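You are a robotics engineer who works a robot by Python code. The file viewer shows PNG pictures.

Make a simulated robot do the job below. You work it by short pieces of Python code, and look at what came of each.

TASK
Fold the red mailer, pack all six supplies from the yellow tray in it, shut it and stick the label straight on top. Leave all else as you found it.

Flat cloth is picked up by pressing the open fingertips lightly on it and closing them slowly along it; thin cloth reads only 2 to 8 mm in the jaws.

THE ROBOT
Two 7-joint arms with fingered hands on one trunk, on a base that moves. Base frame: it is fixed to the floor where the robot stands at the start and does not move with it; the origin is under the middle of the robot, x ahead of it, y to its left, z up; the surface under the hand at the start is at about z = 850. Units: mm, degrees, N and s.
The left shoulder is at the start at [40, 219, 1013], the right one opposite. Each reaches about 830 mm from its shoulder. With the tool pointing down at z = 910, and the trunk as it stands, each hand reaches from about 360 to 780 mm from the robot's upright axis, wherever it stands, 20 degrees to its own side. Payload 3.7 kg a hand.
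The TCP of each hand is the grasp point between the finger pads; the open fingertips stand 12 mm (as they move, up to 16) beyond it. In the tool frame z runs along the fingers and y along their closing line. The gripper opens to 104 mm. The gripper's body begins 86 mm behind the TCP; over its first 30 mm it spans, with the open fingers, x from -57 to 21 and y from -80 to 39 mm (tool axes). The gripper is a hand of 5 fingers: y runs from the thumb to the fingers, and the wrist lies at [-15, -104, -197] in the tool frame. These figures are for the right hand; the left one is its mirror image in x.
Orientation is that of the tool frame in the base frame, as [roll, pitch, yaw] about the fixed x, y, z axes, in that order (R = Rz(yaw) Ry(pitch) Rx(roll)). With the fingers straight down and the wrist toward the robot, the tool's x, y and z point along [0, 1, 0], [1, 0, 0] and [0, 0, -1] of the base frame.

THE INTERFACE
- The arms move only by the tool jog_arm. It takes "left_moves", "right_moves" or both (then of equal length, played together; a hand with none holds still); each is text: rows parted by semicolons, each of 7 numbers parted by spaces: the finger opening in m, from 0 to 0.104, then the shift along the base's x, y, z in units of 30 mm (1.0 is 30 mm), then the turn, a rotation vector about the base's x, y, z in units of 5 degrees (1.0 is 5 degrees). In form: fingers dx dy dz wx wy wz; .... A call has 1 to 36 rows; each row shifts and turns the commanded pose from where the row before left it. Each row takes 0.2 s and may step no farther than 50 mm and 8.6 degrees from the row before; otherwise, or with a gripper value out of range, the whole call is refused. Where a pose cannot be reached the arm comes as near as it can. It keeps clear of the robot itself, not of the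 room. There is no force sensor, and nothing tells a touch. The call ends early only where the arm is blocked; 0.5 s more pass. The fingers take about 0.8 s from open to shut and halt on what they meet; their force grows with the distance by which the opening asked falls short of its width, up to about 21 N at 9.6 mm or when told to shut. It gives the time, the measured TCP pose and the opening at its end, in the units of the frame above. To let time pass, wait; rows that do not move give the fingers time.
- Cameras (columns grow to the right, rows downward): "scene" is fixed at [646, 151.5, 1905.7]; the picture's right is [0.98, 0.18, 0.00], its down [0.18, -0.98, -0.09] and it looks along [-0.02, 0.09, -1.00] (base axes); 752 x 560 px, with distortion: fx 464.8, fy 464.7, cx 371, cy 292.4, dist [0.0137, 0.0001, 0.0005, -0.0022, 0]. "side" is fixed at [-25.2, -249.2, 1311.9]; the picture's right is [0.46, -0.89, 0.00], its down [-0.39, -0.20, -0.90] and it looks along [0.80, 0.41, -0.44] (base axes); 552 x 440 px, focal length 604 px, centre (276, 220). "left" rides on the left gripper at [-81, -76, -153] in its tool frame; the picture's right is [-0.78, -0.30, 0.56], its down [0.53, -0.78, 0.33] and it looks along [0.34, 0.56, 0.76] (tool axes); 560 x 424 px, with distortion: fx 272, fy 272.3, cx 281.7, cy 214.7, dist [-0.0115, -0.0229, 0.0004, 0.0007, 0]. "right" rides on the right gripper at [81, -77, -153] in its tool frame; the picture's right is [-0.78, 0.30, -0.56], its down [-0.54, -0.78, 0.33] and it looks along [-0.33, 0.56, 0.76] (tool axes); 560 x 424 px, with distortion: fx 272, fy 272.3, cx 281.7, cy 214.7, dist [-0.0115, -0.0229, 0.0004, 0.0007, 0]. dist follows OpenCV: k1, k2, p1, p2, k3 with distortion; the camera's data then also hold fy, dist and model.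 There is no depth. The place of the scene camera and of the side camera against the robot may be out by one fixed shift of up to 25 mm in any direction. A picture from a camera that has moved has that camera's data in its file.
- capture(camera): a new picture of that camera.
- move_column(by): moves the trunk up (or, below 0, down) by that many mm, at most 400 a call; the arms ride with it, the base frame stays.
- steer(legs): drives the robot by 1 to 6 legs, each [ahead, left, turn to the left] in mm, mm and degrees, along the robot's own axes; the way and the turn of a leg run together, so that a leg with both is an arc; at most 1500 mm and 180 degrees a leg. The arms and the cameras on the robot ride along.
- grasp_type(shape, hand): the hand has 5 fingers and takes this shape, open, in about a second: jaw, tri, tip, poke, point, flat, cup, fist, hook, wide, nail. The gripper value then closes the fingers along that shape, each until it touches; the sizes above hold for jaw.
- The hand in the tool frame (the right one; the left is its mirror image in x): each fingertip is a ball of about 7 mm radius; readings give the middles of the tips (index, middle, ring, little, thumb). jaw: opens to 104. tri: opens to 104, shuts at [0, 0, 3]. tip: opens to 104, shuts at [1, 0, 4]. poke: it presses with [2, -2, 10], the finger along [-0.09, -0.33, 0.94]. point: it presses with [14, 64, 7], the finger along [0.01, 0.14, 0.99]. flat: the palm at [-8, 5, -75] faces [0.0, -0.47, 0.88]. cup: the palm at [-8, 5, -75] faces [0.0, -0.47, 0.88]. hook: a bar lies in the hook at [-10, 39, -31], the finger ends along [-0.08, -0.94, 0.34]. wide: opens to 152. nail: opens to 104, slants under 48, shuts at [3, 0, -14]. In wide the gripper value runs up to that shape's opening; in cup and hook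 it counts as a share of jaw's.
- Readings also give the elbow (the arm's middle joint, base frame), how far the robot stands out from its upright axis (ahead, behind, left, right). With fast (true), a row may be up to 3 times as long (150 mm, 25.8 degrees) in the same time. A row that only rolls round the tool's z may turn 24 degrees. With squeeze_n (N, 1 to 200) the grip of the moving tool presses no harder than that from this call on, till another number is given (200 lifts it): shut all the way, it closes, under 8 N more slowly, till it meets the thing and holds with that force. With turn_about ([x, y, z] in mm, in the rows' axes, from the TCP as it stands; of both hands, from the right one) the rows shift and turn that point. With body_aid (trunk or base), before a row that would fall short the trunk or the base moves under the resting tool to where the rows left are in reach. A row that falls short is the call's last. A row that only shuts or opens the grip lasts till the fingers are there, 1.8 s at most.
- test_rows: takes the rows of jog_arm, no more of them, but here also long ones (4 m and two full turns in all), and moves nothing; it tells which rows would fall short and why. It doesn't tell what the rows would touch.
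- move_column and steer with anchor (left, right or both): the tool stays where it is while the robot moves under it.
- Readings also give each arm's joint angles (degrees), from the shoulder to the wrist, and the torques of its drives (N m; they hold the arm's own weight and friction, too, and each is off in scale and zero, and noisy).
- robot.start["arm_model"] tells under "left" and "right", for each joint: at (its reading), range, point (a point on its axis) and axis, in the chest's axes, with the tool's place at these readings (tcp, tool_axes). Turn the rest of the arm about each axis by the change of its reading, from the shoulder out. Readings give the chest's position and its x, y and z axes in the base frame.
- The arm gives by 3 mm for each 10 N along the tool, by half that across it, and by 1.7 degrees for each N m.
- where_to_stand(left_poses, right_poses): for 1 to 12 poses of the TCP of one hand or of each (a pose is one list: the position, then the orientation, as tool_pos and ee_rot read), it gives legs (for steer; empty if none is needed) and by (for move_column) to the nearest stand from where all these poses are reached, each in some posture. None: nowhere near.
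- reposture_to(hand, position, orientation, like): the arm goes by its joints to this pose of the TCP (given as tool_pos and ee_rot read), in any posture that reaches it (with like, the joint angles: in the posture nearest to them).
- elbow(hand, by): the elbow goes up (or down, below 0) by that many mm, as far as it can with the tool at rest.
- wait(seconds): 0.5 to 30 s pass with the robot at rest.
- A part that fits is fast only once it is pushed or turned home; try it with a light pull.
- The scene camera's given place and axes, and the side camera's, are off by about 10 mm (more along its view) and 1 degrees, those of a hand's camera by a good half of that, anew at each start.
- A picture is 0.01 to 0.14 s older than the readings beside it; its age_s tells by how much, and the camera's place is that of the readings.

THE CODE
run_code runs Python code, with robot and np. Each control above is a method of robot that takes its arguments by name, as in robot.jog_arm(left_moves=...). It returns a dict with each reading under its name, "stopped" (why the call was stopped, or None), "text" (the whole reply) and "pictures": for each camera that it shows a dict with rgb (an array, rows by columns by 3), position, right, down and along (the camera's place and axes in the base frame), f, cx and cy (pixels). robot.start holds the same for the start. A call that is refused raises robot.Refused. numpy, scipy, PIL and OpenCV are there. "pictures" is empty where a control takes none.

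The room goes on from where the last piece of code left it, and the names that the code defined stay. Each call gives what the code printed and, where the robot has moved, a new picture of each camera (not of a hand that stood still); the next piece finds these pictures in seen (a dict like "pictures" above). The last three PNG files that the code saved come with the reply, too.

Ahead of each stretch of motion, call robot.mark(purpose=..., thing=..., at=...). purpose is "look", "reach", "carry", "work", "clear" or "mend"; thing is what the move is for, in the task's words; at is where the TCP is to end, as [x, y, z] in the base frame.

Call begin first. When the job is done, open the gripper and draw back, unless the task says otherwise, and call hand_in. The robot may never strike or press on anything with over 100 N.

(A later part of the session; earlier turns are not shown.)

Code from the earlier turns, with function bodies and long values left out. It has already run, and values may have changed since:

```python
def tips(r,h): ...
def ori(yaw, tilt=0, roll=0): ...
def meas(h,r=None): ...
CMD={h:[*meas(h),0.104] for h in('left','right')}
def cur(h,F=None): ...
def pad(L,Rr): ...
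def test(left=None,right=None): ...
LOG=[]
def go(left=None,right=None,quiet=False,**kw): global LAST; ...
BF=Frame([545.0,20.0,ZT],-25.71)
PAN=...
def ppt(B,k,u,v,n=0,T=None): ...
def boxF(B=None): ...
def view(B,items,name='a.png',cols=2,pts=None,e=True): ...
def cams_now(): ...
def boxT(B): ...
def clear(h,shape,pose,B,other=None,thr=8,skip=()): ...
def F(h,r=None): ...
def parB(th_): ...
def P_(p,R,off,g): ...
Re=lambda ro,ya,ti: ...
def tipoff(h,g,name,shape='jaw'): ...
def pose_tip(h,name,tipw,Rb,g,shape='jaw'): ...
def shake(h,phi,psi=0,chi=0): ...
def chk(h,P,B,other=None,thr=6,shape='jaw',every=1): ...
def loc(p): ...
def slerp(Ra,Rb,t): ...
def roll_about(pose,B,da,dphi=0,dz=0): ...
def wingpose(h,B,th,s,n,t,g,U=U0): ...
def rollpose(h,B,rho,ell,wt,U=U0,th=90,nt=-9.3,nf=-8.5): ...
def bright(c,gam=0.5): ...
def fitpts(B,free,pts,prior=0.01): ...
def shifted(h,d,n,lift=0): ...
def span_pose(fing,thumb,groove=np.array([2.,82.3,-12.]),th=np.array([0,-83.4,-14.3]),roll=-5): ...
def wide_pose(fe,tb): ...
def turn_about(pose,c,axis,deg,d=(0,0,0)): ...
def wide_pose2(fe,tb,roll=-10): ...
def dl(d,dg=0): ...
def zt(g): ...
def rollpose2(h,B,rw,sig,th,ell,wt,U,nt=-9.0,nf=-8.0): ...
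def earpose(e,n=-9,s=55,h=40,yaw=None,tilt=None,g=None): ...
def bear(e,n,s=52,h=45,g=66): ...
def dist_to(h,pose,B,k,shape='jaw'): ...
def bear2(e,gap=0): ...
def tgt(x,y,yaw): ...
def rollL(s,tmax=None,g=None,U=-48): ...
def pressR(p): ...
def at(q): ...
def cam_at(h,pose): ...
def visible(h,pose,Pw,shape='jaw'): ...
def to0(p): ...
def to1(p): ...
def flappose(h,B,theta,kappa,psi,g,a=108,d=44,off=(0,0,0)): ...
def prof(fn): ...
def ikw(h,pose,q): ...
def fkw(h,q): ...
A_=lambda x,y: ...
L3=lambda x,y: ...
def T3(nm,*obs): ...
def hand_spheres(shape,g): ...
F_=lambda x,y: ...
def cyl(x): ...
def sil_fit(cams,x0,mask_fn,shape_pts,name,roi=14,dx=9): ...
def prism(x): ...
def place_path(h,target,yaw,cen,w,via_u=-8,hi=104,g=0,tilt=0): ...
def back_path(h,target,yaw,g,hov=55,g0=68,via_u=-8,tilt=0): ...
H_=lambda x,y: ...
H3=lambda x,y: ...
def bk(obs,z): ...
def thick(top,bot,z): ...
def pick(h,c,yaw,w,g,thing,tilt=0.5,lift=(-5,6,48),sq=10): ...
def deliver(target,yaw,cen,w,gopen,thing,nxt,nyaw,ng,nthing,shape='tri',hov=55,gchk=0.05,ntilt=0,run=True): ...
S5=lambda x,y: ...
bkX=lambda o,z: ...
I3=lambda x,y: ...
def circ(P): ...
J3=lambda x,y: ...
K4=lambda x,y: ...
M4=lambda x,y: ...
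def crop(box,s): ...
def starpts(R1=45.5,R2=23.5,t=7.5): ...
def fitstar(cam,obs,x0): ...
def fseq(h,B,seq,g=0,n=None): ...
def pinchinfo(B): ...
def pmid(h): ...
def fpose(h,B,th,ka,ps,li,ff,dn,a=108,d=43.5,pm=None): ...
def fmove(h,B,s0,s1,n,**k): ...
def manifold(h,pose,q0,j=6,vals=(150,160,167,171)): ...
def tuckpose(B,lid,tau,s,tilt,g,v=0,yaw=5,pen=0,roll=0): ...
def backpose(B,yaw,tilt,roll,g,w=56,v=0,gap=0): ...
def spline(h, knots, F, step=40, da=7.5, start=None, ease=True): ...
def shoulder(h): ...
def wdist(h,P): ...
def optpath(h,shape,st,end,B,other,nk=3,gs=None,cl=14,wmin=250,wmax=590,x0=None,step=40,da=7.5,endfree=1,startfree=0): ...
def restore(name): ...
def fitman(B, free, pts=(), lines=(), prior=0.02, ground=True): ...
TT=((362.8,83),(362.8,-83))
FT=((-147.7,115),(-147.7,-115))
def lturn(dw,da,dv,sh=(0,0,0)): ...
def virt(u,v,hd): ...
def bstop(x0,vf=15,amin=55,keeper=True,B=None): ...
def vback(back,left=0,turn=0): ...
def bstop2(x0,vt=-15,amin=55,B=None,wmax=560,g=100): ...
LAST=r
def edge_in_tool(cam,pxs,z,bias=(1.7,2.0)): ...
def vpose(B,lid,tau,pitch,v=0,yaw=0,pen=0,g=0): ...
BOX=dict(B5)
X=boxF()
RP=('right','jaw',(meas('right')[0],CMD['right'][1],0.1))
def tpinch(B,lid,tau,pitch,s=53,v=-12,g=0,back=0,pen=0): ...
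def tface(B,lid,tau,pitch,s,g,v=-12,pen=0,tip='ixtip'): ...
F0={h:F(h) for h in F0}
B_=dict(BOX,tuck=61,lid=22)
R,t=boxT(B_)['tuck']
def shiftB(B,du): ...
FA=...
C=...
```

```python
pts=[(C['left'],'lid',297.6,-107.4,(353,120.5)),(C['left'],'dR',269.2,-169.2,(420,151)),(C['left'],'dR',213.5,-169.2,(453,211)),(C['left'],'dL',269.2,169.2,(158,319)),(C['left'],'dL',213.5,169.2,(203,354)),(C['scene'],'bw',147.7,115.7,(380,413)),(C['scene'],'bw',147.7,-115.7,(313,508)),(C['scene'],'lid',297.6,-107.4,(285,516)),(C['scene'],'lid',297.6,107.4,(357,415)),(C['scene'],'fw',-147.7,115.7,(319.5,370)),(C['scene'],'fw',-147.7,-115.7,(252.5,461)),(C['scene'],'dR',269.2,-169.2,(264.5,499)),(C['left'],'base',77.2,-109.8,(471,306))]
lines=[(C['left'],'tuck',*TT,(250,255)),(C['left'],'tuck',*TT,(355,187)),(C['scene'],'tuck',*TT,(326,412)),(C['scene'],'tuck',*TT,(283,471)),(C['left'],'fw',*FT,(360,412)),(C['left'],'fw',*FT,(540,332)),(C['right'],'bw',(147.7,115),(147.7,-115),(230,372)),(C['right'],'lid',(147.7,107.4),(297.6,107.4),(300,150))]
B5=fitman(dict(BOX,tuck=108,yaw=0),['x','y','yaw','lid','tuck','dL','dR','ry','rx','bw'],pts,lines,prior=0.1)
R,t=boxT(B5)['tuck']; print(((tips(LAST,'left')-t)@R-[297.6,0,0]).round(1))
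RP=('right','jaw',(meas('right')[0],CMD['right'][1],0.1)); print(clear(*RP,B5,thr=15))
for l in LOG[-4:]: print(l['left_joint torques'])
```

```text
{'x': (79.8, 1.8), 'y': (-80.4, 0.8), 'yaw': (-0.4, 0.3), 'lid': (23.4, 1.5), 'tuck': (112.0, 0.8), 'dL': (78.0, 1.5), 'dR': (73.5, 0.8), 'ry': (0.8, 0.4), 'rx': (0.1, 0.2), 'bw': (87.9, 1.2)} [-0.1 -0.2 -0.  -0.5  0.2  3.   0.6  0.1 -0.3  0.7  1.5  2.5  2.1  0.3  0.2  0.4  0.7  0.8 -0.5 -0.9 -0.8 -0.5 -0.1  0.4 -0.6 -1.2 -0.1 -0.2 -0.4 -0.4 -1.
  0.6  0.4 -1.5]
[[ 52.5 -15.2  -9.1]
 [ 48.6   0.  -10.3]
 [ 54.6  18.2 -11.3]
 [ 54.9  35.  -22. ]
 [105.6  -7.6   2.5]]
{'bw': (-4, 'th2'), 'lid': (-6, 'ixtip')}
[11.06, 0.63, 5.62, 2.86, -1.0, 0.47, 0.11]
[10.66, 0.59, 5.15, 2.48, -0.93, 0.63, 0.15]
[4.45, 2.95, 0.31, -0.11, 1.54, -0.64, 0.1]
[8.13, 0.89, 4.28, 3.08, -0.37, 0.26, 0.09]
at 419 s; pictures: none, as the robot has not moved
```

```python
BOX=dict(B5,ry=0,rx=0,z=0); X=boxF()
def thflap(h,B,lid,th,a=112,d=33,yaw=52,tilt=40,g=100,ff=0,dn=0):
    sg=1 if h=='left' else -1; k='dL' if sg>0 else 'dR'; b=dict(B,lid=lid,dL=th,dR=th)
    c=ppt(b,k,147.7+a,sg*(107.4+d),-9.0)+X.R@np.array([0,-sg*ff,-dn])
    return pose_tip(h,'thtip',c,ori(-sg*yaw,tilt),g),b
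for lid,th in ((16,60),(23,75),(23,98),(45,98),(68,98)):
  for tk in (65,100):
    pl,b=thflap('left',dict(BOX,tuck=tk),lid,th); pr,_=thflap('right',dict(BOX,tuck=tk),lid,th,yaw=60)
    print(lid,th,tk,clear('left','jaw',pl,b,other=('right','jaw',pr),thr=16,skip=('thtip',)),clear('right','jaw',pr,b,thr=16,skip=('thtip',)),wdist('left',[pl]),wdist('right',[pr]))
Bpre=dict(BOX,lid=20,tuck=65,dL=64,dR=64)
pl,_=thflap('left',Bpre,20,64,ff=-16); pr,_=thflap('right',Bpre,20,64,yaw=60,ff=-16)
print(loc(pl)[0],loc(pr)[0],cur('left',X)[0],cur('right',X)[0])
p0,R0b,_=cur('left',X); p1,R1b,_=loc(pl)
GL=spline('left',[(p0+[-18,0,20],R0b,36),((-62,25,235),slerp(R0b,R1b,0.2),55),((-30,85,262),slerp(R0b,R1b,0.65),90),((20,112,232),slerp(R0b,R1b,0.97),100),(p1,R1b,100)],X,step=32)
p0,R0b,_=cur('right',X); p1,R1b,_=loc(pr)
GR=spline('right',[(p0+[16,-8,12],R0b,100),((105,-50,170),slerp(R0b,R1b,0.35),100),((72,-108,222),slerp(R0b,R1b,0.85),100),(p1,R1b,100)],X,step=30)
print(len(GL),len(GR))
for b in (dict(Bpre,lid=14),dict(Bpre,lid=23,dL=76,dR=76)):
    print('-'); chk('left',GL,b,thr=12); chk('right',GR,b,thr=12)
GL2,GR2=pad(GL,GR)
print([clear('left','jaw',a_,Bpre,other=('right','jaw',b_),thr=40).get('other') for a_,b_ in zip(GL2,GR2)])
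t=test(left=GL,right=GR)
```

```text
16 60 65 {'dL': (1, 'th2')} {'dR': (2, 'th2')} [505] [338]
16 60 100 {'dL': (1, 'th2')} {'dR': (2, 'th2')} [505] [338]
23 75 65 {'dL': (2, 'th2')} {'dR': (2, 'th2')} [488] [325]
23 75 100 {'dL': (2, 'th2')} {'dR': (2, 'th2')} [488] [325]
23 98 65 {'tuck': (16, 'th1'), 'dL': (2, 'th2')} {'dR': (2, 'th2')} [480] [324]
23 98 100 {'tuck': (9, 'th1'), 'dL': (2, 'th2')} {'tuck': (10, 'th2'), 'dR': (2, 'th2')} [480] [324]
45 98 65 {'lid': (13, 'th1'), 'tuck': (15, 'th1'), 'dL': (1, 'th2')} {'lid': (13, 'th1'), 'dR': (1, 'th2')} [460] [308]
45 98 100 {'lid': (13, 'th1'), 'tuck': (10, 'th1'), 'dL': (1, 'th2')} {'lid': (13, 'th1'), 'tuck': (12, 'th1'), 'dR': (1, 'th2')} [460] [308]
68 98 65 {'lid': (7, 'th1'), 'tuck': (16, 'th1'), 'dL': (1, 'th2'), 'oL': (15, 'th2'), 'sL': (14, 'th2'), 'iL': (15, 'th2')} {'lid': (8, 'th1'), 'dR': (1, 'th2'), 'oR': (15, 'th2'), 'sR': (14, 'th2'), 'iR': (15, 'th2')} [461] [314]
68 98 100 {'lid': (7, 'th1'), 'tuck': (15, 'th1'), 'dL': (1, 'th2'), 'oL': (15, 'th2'), 'sL': (14, 'th2'), 'iL': (15, 'th2')} {'lid': (8, 'th1'), 'dR': (1, 'th2'), 'oR': (15, 'th2'), 'sR': (14, 'th2'), 'iR': (15, 'th2')} [461] [314]
[ 46.76 112.66 209.69] [  41.88 -109.37  209.69] [-34.92  -7.6  162.25] [76.54 20.8  93.3 ]
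11 9
-
  left 9 [ 38. 113. 217.] {'dL': (6, 'thtip')}
  left 10 [ 47. 113. 210.] {'dL': (9, 'thtip')}
  right 0 [ 96.  10. 109.] {'lid': (8, 'ixtip')}
  right 8 [  42. -109.  210.] {'dR': (9, 'thtip')}
-
  left 0 [-53.  -7. 183.] {'tuck': (-7, 'mid2')}
  left 1 [-62.   3. 207.] {'tuck': (3, 'midtip')}
[None, None, None, None, None, None, None, None, None, None, None]
11 rows: every row is in reach
left fingertips at the last pose, as now bent (base frame): [[672.0, -32.0, 1074.0], [689.0, -30.0, 1077.0], [703.0, -20.0, 1075.0], [718.0, -11.0, 1086.0], [669.0, 11.0, 1040.0]]
right fingertips at the last pose, as now bent (base frame): [[607.0, -176.0, 1095.0], [616.0, -189.0, 1095.0], [624.0, -204.0, 1098.0], [622.0, -224.0, 1111.0], [536.0, -230.0, 1022.0]]
at 419 s; pictures: scene, side
```

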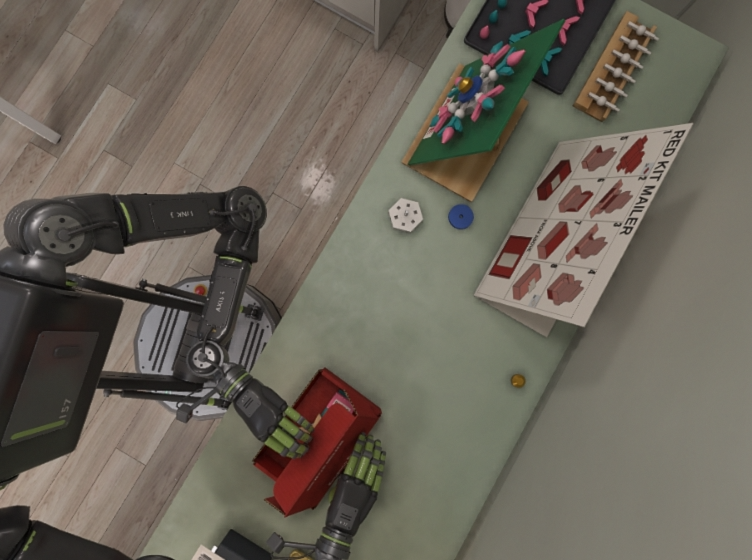

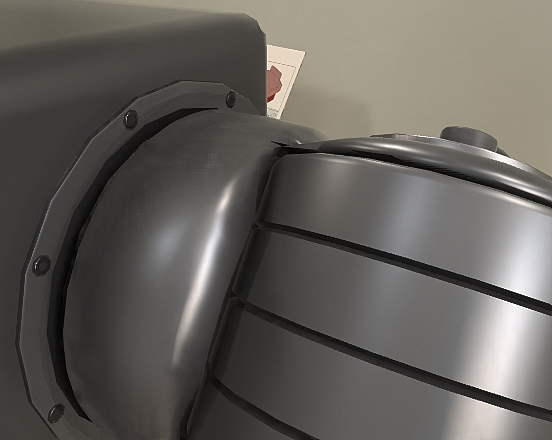

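```python
KW={'left':dict(yaw=58,tilt=48),'right':dict(yaw=64,tilt=48)}
for lid,th in ((23,75),(45,98),(68,98)):
    pl,b=thflap('left',dict(BOX,tuck=80),lid,th,**KW['left']); pr,_=thflap('right',dict(BOX,tuck=80),lid,th,**KW['right'])
    print(lid,th,clear('left','jaw',pl,b,other=('right','jaw',pr),thr=14,skip=('thtip',)),clear('right','jaw',pr,b,thr=14,skip=('thtip',)))
pl,_=thflap('left',Bpre,20,64,ff=-16,**KW['left']); pr,_=thflap('right',Bpre,20,64,ff=-16,**KW['right'])
UN=[tface(BOX,22,t_,35,53,40)[0] for t_ in (96,76,56)]
p1,R1b,_=loc(pl); p0,R0b,_=loc(UN[-1]); print(p0)
GL=UN+spline('left',[(p0+[-12,30,28],slerp(R0b,R1b,0.25),60),((-18,92,268),slerp(R0b,R1b,0.68),90),((25,122,238),slerp(R0b,R1b,0.97),100),(p1,R1b,100)],X,step=32,start=loc(UN[-1]))
p0,R0b,_=cur('right',X); p1,R1b,_=loc(pr)
GR=spline('right',[(p0+[18,-8,12],R0b,100),((105,-55,172),slerp(R0b,R1b,0.35),100),((70,-118,226),slerp(R0b,R1b,0.85),100),(p1,R1b,100)],X,step=30)
GR=[tuple(CMD['right'])]*(len(GL)-len(GR))+GR
print(len(GL),len(GR),wdist('left',GL))
for b in (dict(Bpre,lid=14),dict(Bpre,lid=23,dL=76,dR=76)):
    print('-'); chk('left',GL[2:],b,thr=11); chk('right',GR[3:],b,thr=11)
if 'every row' in test(left=GL,right=GR):
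    robot.mark(purpose='mend',thing='dust flaps of the red mailer',at=[float(v) for v in GL[-1][0]])
    go(left=GL,right=GR); F0={h:F(h) for h in F0}; print(BF.l(LAST['left_elbow']),BF.l(LAST['right_elbow']))
    C=cams_now()
    view(Bpre,[(C['left'],(0,0,560,424),1.7),(C['right'],(0,0,560,424),1.7),(C['scene'],(210,330,420,540),3.5)],'c140.png',2)
```

```text
23 75 {'dL': (3, 'th2')} {'dR': (4, 'th2')}
45 98 {'dL': (3, 'th2')} {'dR': (3, 'th2')}
68 98 {'lid': (12, 'th1'), 'dL': (2, 'th2'), 'sL': (13, 'th2')} {'lid': (12, 'th1'), 'dR': (2, 'th2'), 'sR': (13, 'th2')}
[-39.24 -12.   213.73]
13 13 [316, 305, 300, 283, 276, 285, 309, 345, 390, 438, 484, 515, 523]
-
  left 0 [-39. -12. 214.] {'tuck': (-1, 'midtip')}
  left 9 [ 34. 119. 225.] {'dL': (11, 'thtip')}
  left 10 [ 40. 115. 215.] {'dL': (9, 'thtip')}
  right 0 [ 96.  12. 107.] {'lid': (7, 'ixtip')}
  right 9 [  37. -113.  215.] {'dR': (9, 'thtip')}
-
  left 0 [-39. -12. 214.] {'tuck': (10, 'midtip')}
13 rows: every row is in reach
left fingertips at the last pose, as now bent (base frame): [[664.0, -24.0, 1082.0], [681.0, -24.0, 1086.0], [696.0, -16.0, 1083.0], [711.0, -7.0, 1093.0], [666.0, 13.0, 1043.0]]
right fingertips at the last pose, as now bent (base frame): [[594.0, -178.0, 1107.0], [605.0, -190.0, 1106.0], [613.0, -205.0, 1109.0], [611.0, -226.0, 1120.0], [536.0, -230.0, 1022.0]]
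t 422.0
left tcp [119.8  34.2 213.4] err [-0.9 -0.2 -1.8] [-0.  0.  0.] g 95.7 q [ 83.  39. -99.  71.   5.  46.  76.]
right tcp [ 116.7 -195.5  216.5] err [ 0.9 -1.6  1.3] [0.3 0.1 0.6] g 96.6 q [ 56.  73. -72. 121. 119.   4. -44.]
[-263.56  264.78  338.2 ] [ -99.5  -655.23  316.6 ]
at 422 s; pictures: scene, right, left, side, c140.png
```

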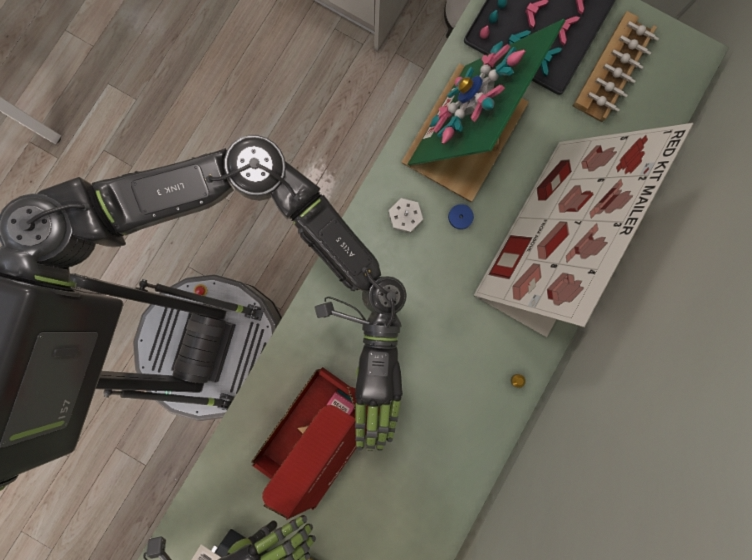

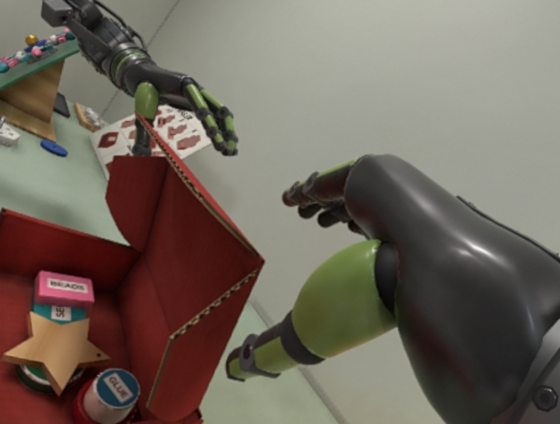

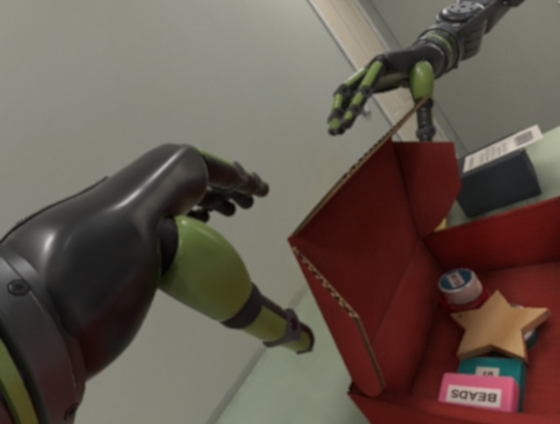

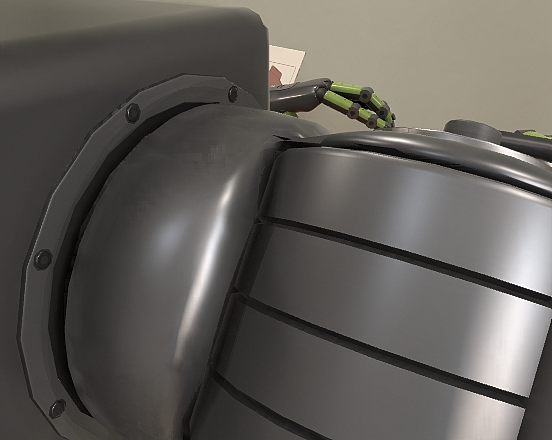

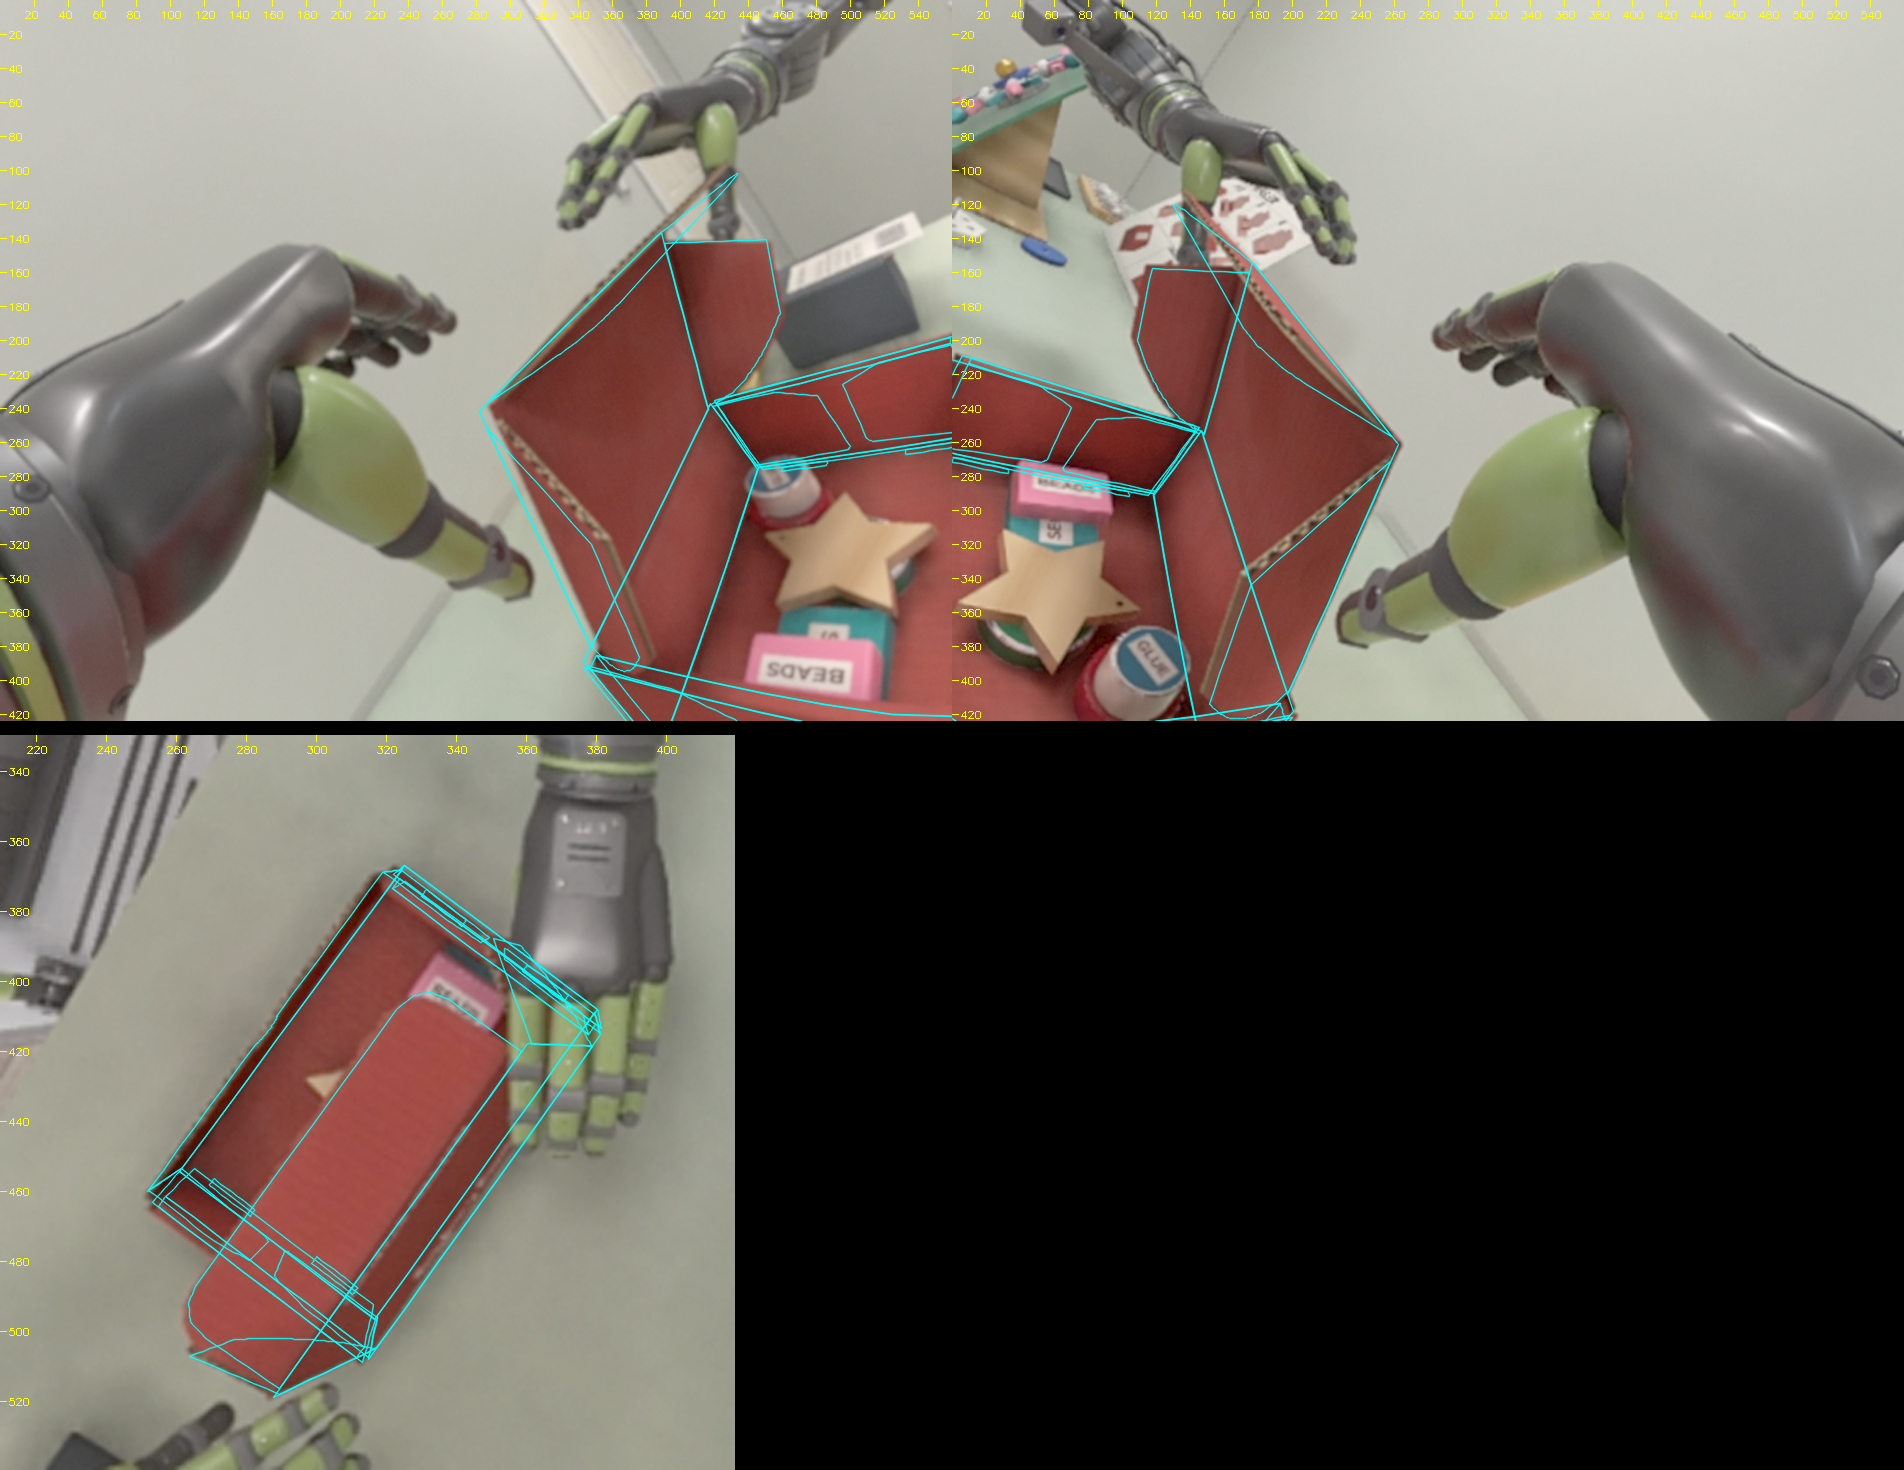

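```python
import inspect
print({k:(v[0] if len(v) else None) for k,v in PAN.items()})
C=cams_now()
view(Bpre,[(C['scene'],(200,200,560,520),2.5),(C['side'],None,1.6),(C['left'],None,1.65),(C['right'],None,1.65)],'c141.png',2)
```

```text
{'base': None, 'fw': 'base', 'bw': 'base', 'lid': 'bw', 'tuck': 'lid', 'eFL': 'fw', 'eBL': 'bw', 'dL': 'lid', 'oL': 'base', 'sL': 'oL', 'iL': 'sL', 'eFR': 'fw', 'eBR': 'bw', 'dR': 'lid', 'oR': 'base', 'sR': 'oR', 'iR': 'sR'}
at 422 s; pictures: c141.png
```

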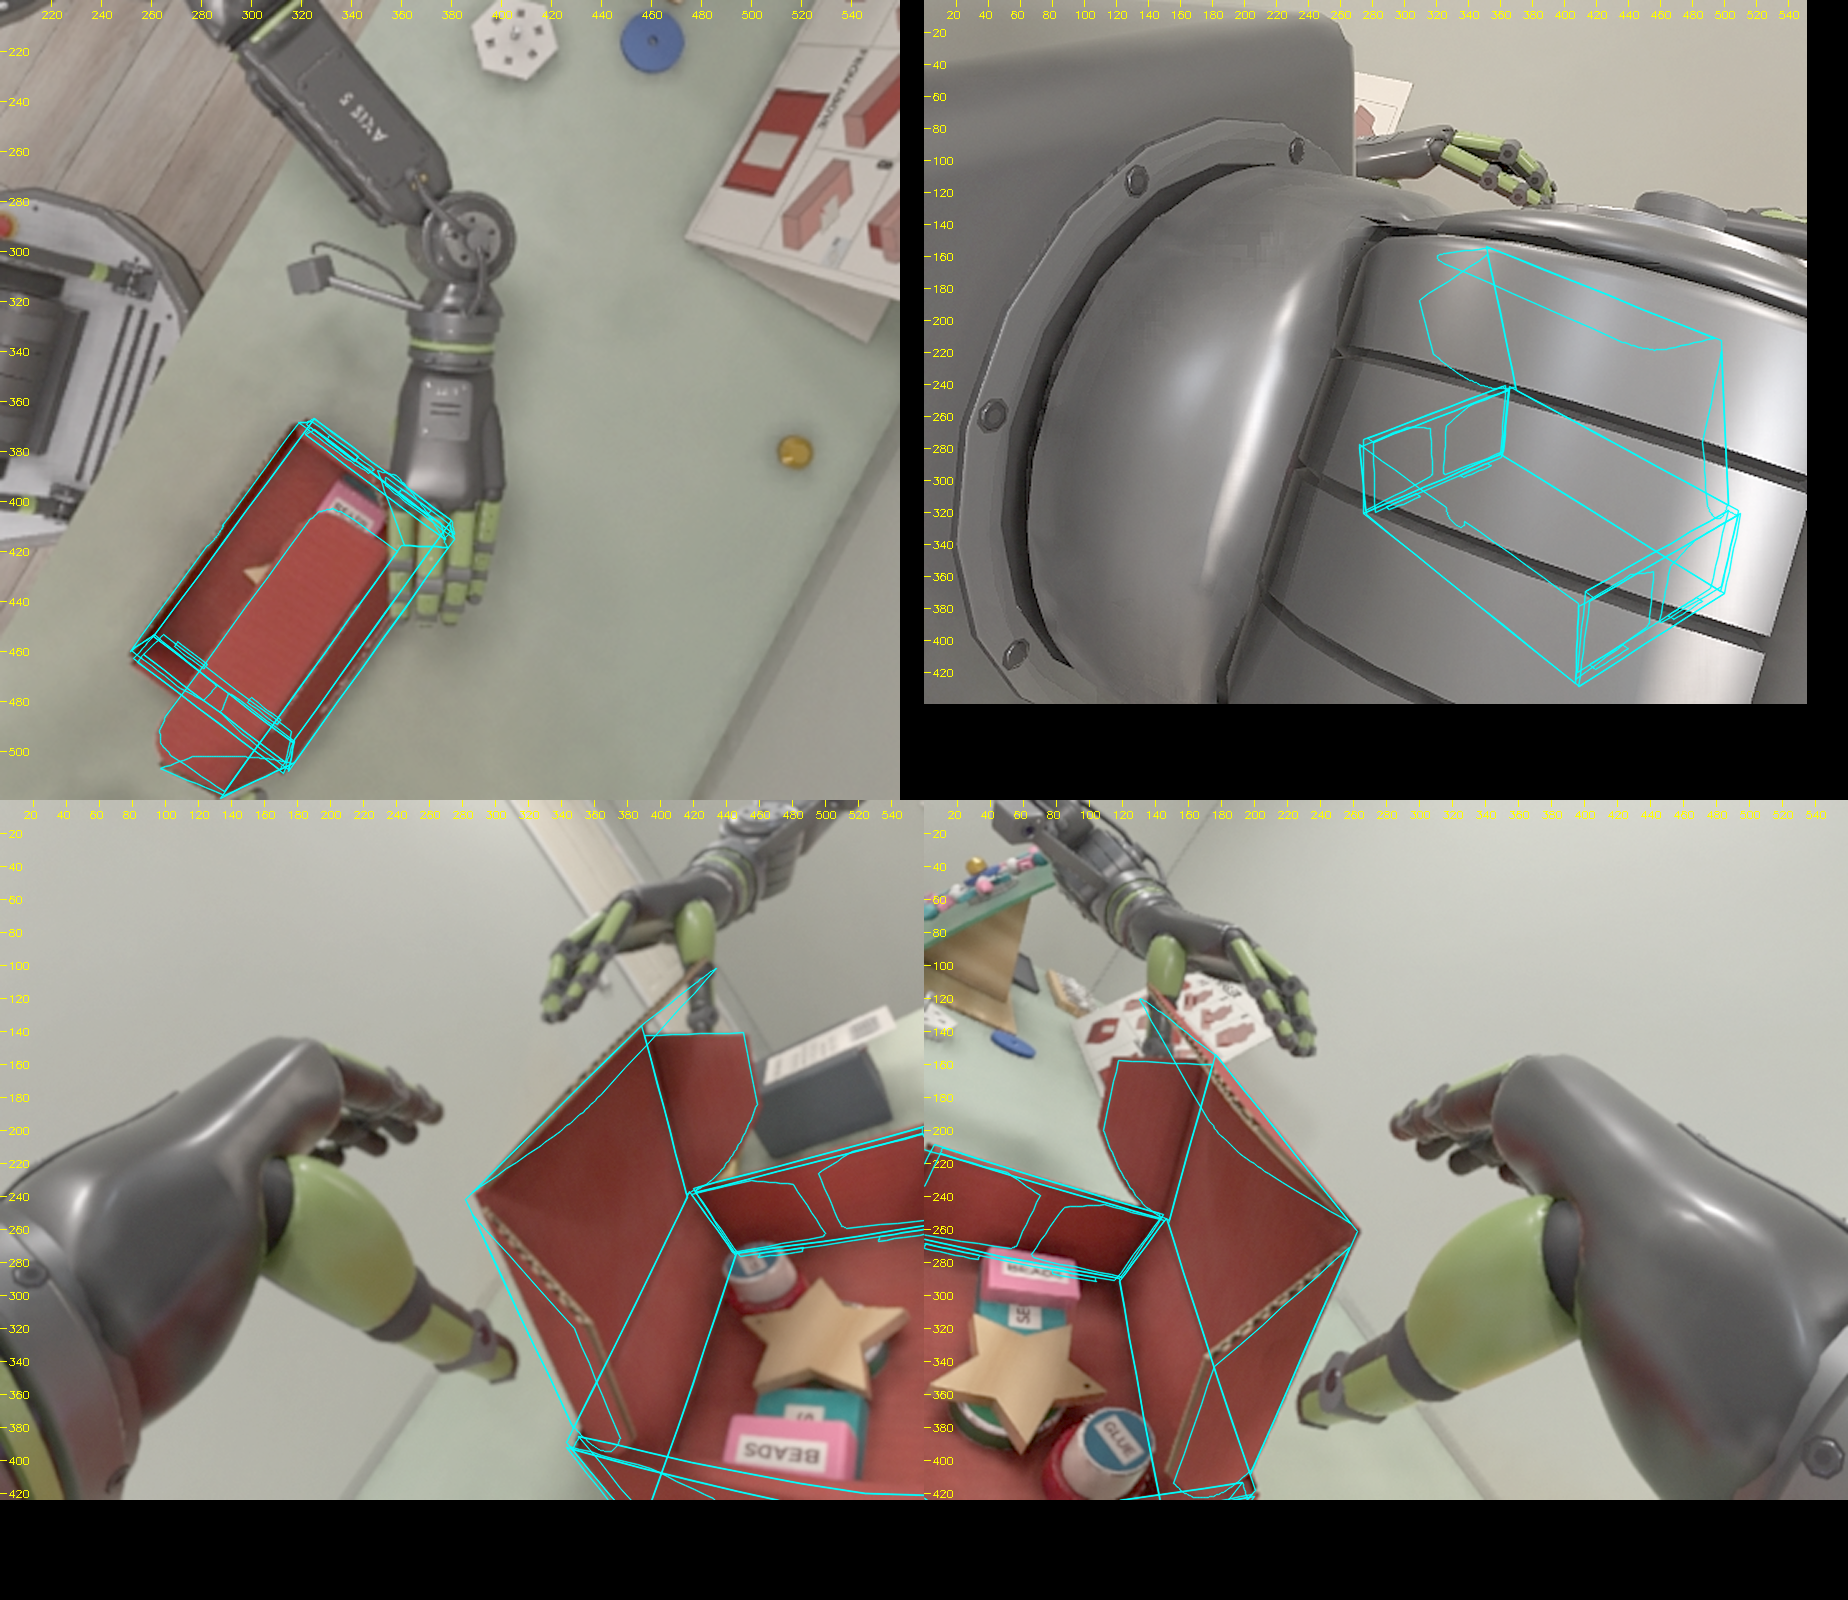

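```python
print(PAN['dL'][1]); print(PAN['tuck'][1]); print(PAN['lid'][1:])
B0=dict(Bpre,lid=21,dL=67,dR=67,tuck=60)
pts=[(C['left'],'lid',297.6,107.4,(288,239)),(C['left'],'dL',269.2,169.2,(357,317)),(C['left'],'dL',213.5,169.2,(384,387)),(C['left'],'lid',297.6,-107.4,(390,137)),(C['left'],'dR',269.2,-169.2,(451,142)),
(C['right'],'lid',297.6,-107.4,(262,261)),(C['right'],'dR',269.2,-169.2,(171,337)),(C['right'],'dR',213.5,-169.2,(148,407)),(C['right'],'dL',269.2,169.2,(114,156))]
B1=fitman(B0,['x','y','yaw','lid','dL','dR'],pts=pts,prior=0.3)
view(B1,[(C['left'],(270,90,560,424),3.2),(C['right'],(0,90,290,424),3.2)],'c142.png',2)
```

```text
[(151, 107.4), (153.5, 118), (158.5, 128), (166, 137), (175, 145), (186, 153.5), (199, 161.5), (213.5, 169.2), (269.2, 169.2), (289.5, 107.4)]
[(297.6, 102.3), (344, 102.3), (354, 100), (360.5, 93), (362.8, 83), (362.8, -83), (360.5, -93), (354, -100), (344, -102.3), (297.6, -102.3)]
([(147.7, 107.4), (297.6, 107.4), (297.6, -107.4), (147.7, -107.4)], (147.7, 0), (0, -1))
{'x': (78.1, 0.8), 'y': (-81.5, 0.7), 'yaw': (1.1, 0.2), 'lid': (20.1, 0.3), 'dL': (64.2, 1.0), 'dR': (69.5, 0.9)} [-2.5  0.7  0.2  0.8 -0.1 -0.5 -1.9 -0.7 -0.2 -0.   0.7  0.4 -0.1  0.5 -0.8  0.2 -1.4 -0.3]
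at 422 s; pictures: c142.png
```

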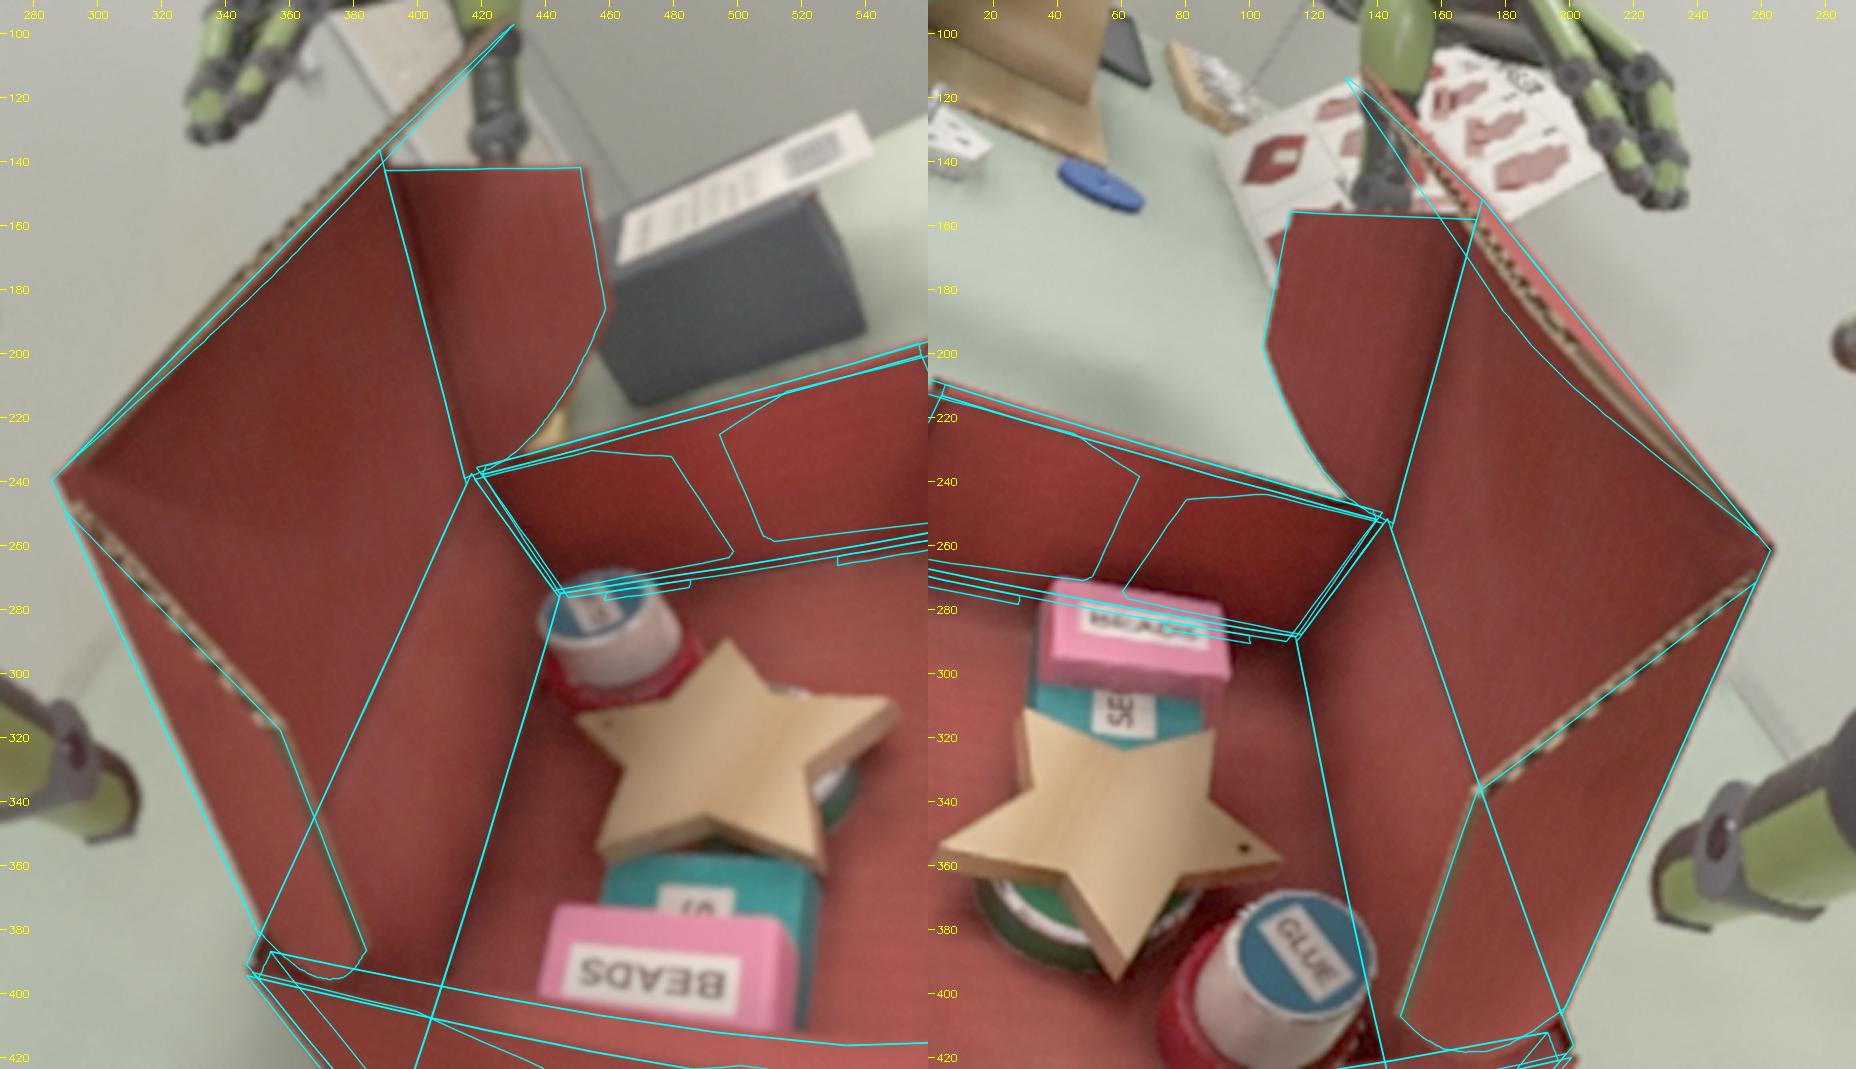

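```python
BOX.update(lid=20.5,tuck=60,dL=66,dR=68); X=boxF()
def sq(h,seq): return [thflap(h,BOX,l,t,ff=f,dn=dn,**KW[h]) for l,t,f,dn in seq]
seqA=[(20.5,66,-6,0),(20.5,68,0,0),(20.5,74,2,0),(20.5,81,4,0),(20.5,88,6,0),(21,93,7.5,0),(21,97,8.5,0)]
seqB=[(l,97,8.5,dn) for l,dn in [(24,1),(28,2),(33,3),(39,4),(45,4),(51,4),(57,4),(62,4),(66,4),(69,4)]]
for h in('left','right'):
    S=sq(h,seqA+seqB); P=[s[0] for s in S]
    print(h,wdist(h,P))
    for i,(p,b) in enumerate(S):
        c=clear(h,'jaw',p,b,thr=7)
        print(i,(seqA+seqB)[i],X.l(p[0]+p[1]@tipoff(h,100,'thtip','jaw')).round(),c)
PL=[s[0] for s in sq('left',seqA+seqB)];PR=[s[0] for s in sq('right',seqA+seqB)]
test(left=PL,right=PR)
```

```text
left [516, 512, 508, 505, 501, 498, 497, 493, 489, 485, 481, 478, 477, 477, 478, 480, 481]
0 (20.5, 66, -6, 0) [ 19. 135. 170.] {'dL': (5, 'thtip')}
1 (20.5, 68, 0, 0) [ 18. 128. 170.] {'dL': (0, 'thtip')}
2 (20.5, 74, 2, 0) [ 17. 123. 169.] {'dL': (-2, 'thtip')}
3 (20.5, 81, 4, 0) [ 15. 117. 168.] {'dL': (-4, 'thtip')}
4 (20.5, 88, 6, 0) [ 13. 112. 168.] {'dL': (-6, 'thtip')}
5 (21, 93, 7.5, 0) [ 12. 107. 167.] {'dL': (-7, 'thtip')}
6 (21, 97, 8.5, 0) [ 11. 104. 167.] {'dL': (-8, 'thtip')}
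7 (24, 97, 8.5, 1) [  6. 104. 162.] {'dL': (-8, 'thtip')}
8 (28, 97, 8.5, 2) [  0. 104. 156.] {'dL': (-8, 'thtip')}
9 (33, 97, 8.5, 3) [ -7. 104. 148.] {'dL': (-8, 'thtip')}
10 (39, 97, 8.5, 4) [-15. 104. 137.] {'dL': (-8, 'thtip')}
11 (45, 97, 8.5, 4) [-21. 104. 127.] {'dL': (-8, 'thtip')}
12 (51, 97, 8.5, 4) [-27. 104. 116.] {'dL': (-8, 'thtip')}
13 (57, 97, 8.5, 4) [-31. 104. 105.] {'dL': (-8, 'thtip')}
14 (62, 97, 8.5, 4) [-34. 104.  95.] {'dL': (-8, 'thtip')}
15 (66, 97, 8.5, 4) [-36. 104.  87.] {'dL': (-8, 'thtip')}
16 (69, 97, 8.5, 4) [-37. 104.  81.] {'dL': (-8, 'thtip'), 'sL': (3, 'thtip'), 'iL': (3, 'thtip')}
right [336, 336, 335, 334, 334, 333, 333, 330, 327, 323, 321, 319, 320, 322, 325, 328, 331]
0 (20.5, 66, -6, 0) [  19. -135.  170.] {'dR': (5, 'thtip')}
1 (20.5, 68, 0, 0) [  18. -128.  170.] {'dR': (0, 'thtip')}
2 (20.5, 74, 2, 0) [  17. -123.  169.] {'dR': (-2, 'thtip')}
3 (20.5, 81, 4, 0) [  15. -117.  168.] {'dR': (-4, 'thtip')}
4 (20.5, 88, 6, 0) [  13. -112.  168.] {'dR': (-6, 'thtip')}
5 (21, 93, 7.5, 0) [  12. -107.  167.] {'dR': (-7, 'thtip')}
6 (21, 97, 8.5, 0) [  11. -104.  167.] {'dR': (-8, 'thtip')}
7 (24, 97, 8.5, 1) [   6. -104.  162.] {'dR': (-8, 'thtip')}
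8 (28, 97, 8.5, 2) [   0. -104.  156.] {'dR': (-8, 'thtip')}
9 (33, 97, 8.5, 3) [  -7. -104.  148.] {'dR': (-8, 'thtip')}
10 (39, 97, 8.5, 4) [ -15. -104.  137.] {'dR': (-8, 'thtip')}
11 (45, 97, 8.5, 4) [ -21. -104.  127.] {'dR': (-8, 'thtip')}
12 (51, 97, 8.5, 4) [ -27. -104.  116.] {'dR': (-8, 'thtip')}
13 (57, 97, 8.5, 4) [ -31. -104.  105.] {'dR': (-8, 'thtip')}
14 (62, 97, 8.5, 4) [ -34. -104.   95.] {'dR': (-8, 'thtip')}
15 (66, 97, 8.5, 4) [ -36. -104.   87.] {'dR': (-8, 'thtip')}
16 (69, 97, 8.5, 4) [ -37. -104.   81.] {'dR': (-8, 'thtip'), 'sR': (3, 'thtip'), 'iR': (3, 'thtip')}
17 rows: every row is in reach
left fingertips at the last pose, as now bent (base frame): [[596.0, -55.0, 1015.0], [613.0, -54.0, 1014.0], [629.0, -50.0, 1018.0], [642.0, -32.0, 1025.0], [594.0, 23.0, 930.0]]
right fingertips at the last pose, as now bent (base frame): [[560.0, -114.0, 1017.0], [572.0, -127.0, 1016.0], [580.0, -142.0, 1020.0], [578.0, -163.0, 1030.0], [503.0, -167.0, 932.0]]
at 422 s; pictures: scene, side
```

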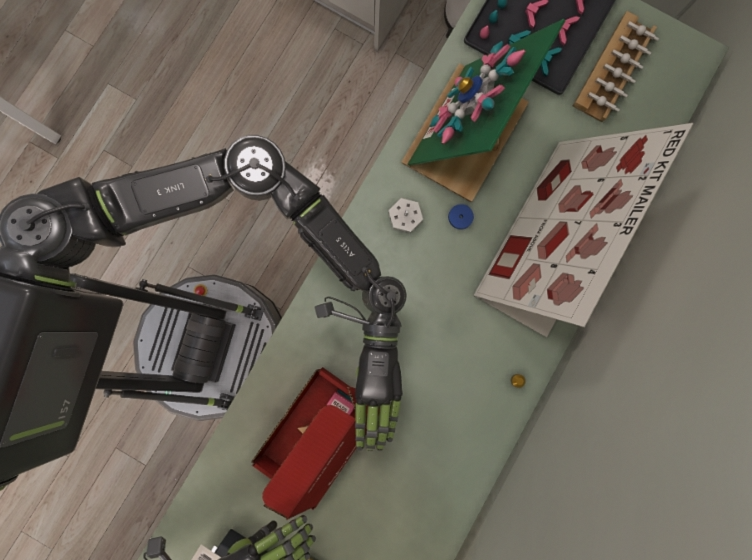

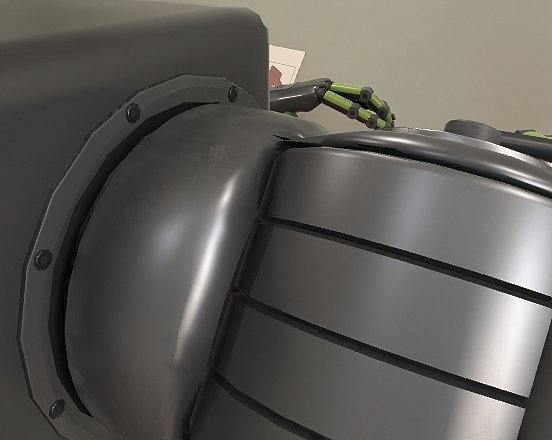

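```python
PL=[s[0] for s in sq('left',seqA)];PR=[s[0] for s in sq('right',seqA)]
robot.mark(purpose='work',thing='dust flaps of the mailer',at=PL[-1][0].tolist())
go(left=PL,right=PR)
for h in('left','right'): print(h,'F',X.R.T@(F(h)-F0[h]) if isinstance(F0,dict) else F(h), X.l(tips(LAST,h)[4]).round(1))
C=cams_now()
Bx=dict(BOX,lid=21,dL=97,dR=97)
view(Bx,[(C['scene'],(230,340,410,540),3),(C['left'],(200,60,560,424),1.9),(C['right'],(0,60,360,424),1.9)],'c143.png',3)
```

```text
t 423.9
left tcp [111.4  -7.7 211.3] err [ 0.4 -0.  -0.2] [ 0.1 -0.   0. ] g 100.0 q [ 83.  40. -98.  80.   5.  38.  75.]
right tcp [ 107.1 -155.5  212.7] err [ 0.4 -3.8  1.2] [-0.1  0.   0.6] g 101.7 q [ 75.  67. -94. 121. 136.  14. -59.]
left F [ 3.16 -2.57 -0.7 ] [ 10.9 106.  166.3]
right F [-3.32 -0.73  1.2 ] [  13.6 -109.9  168. ]
at 424 s; pictures: scene, right, left, side
```

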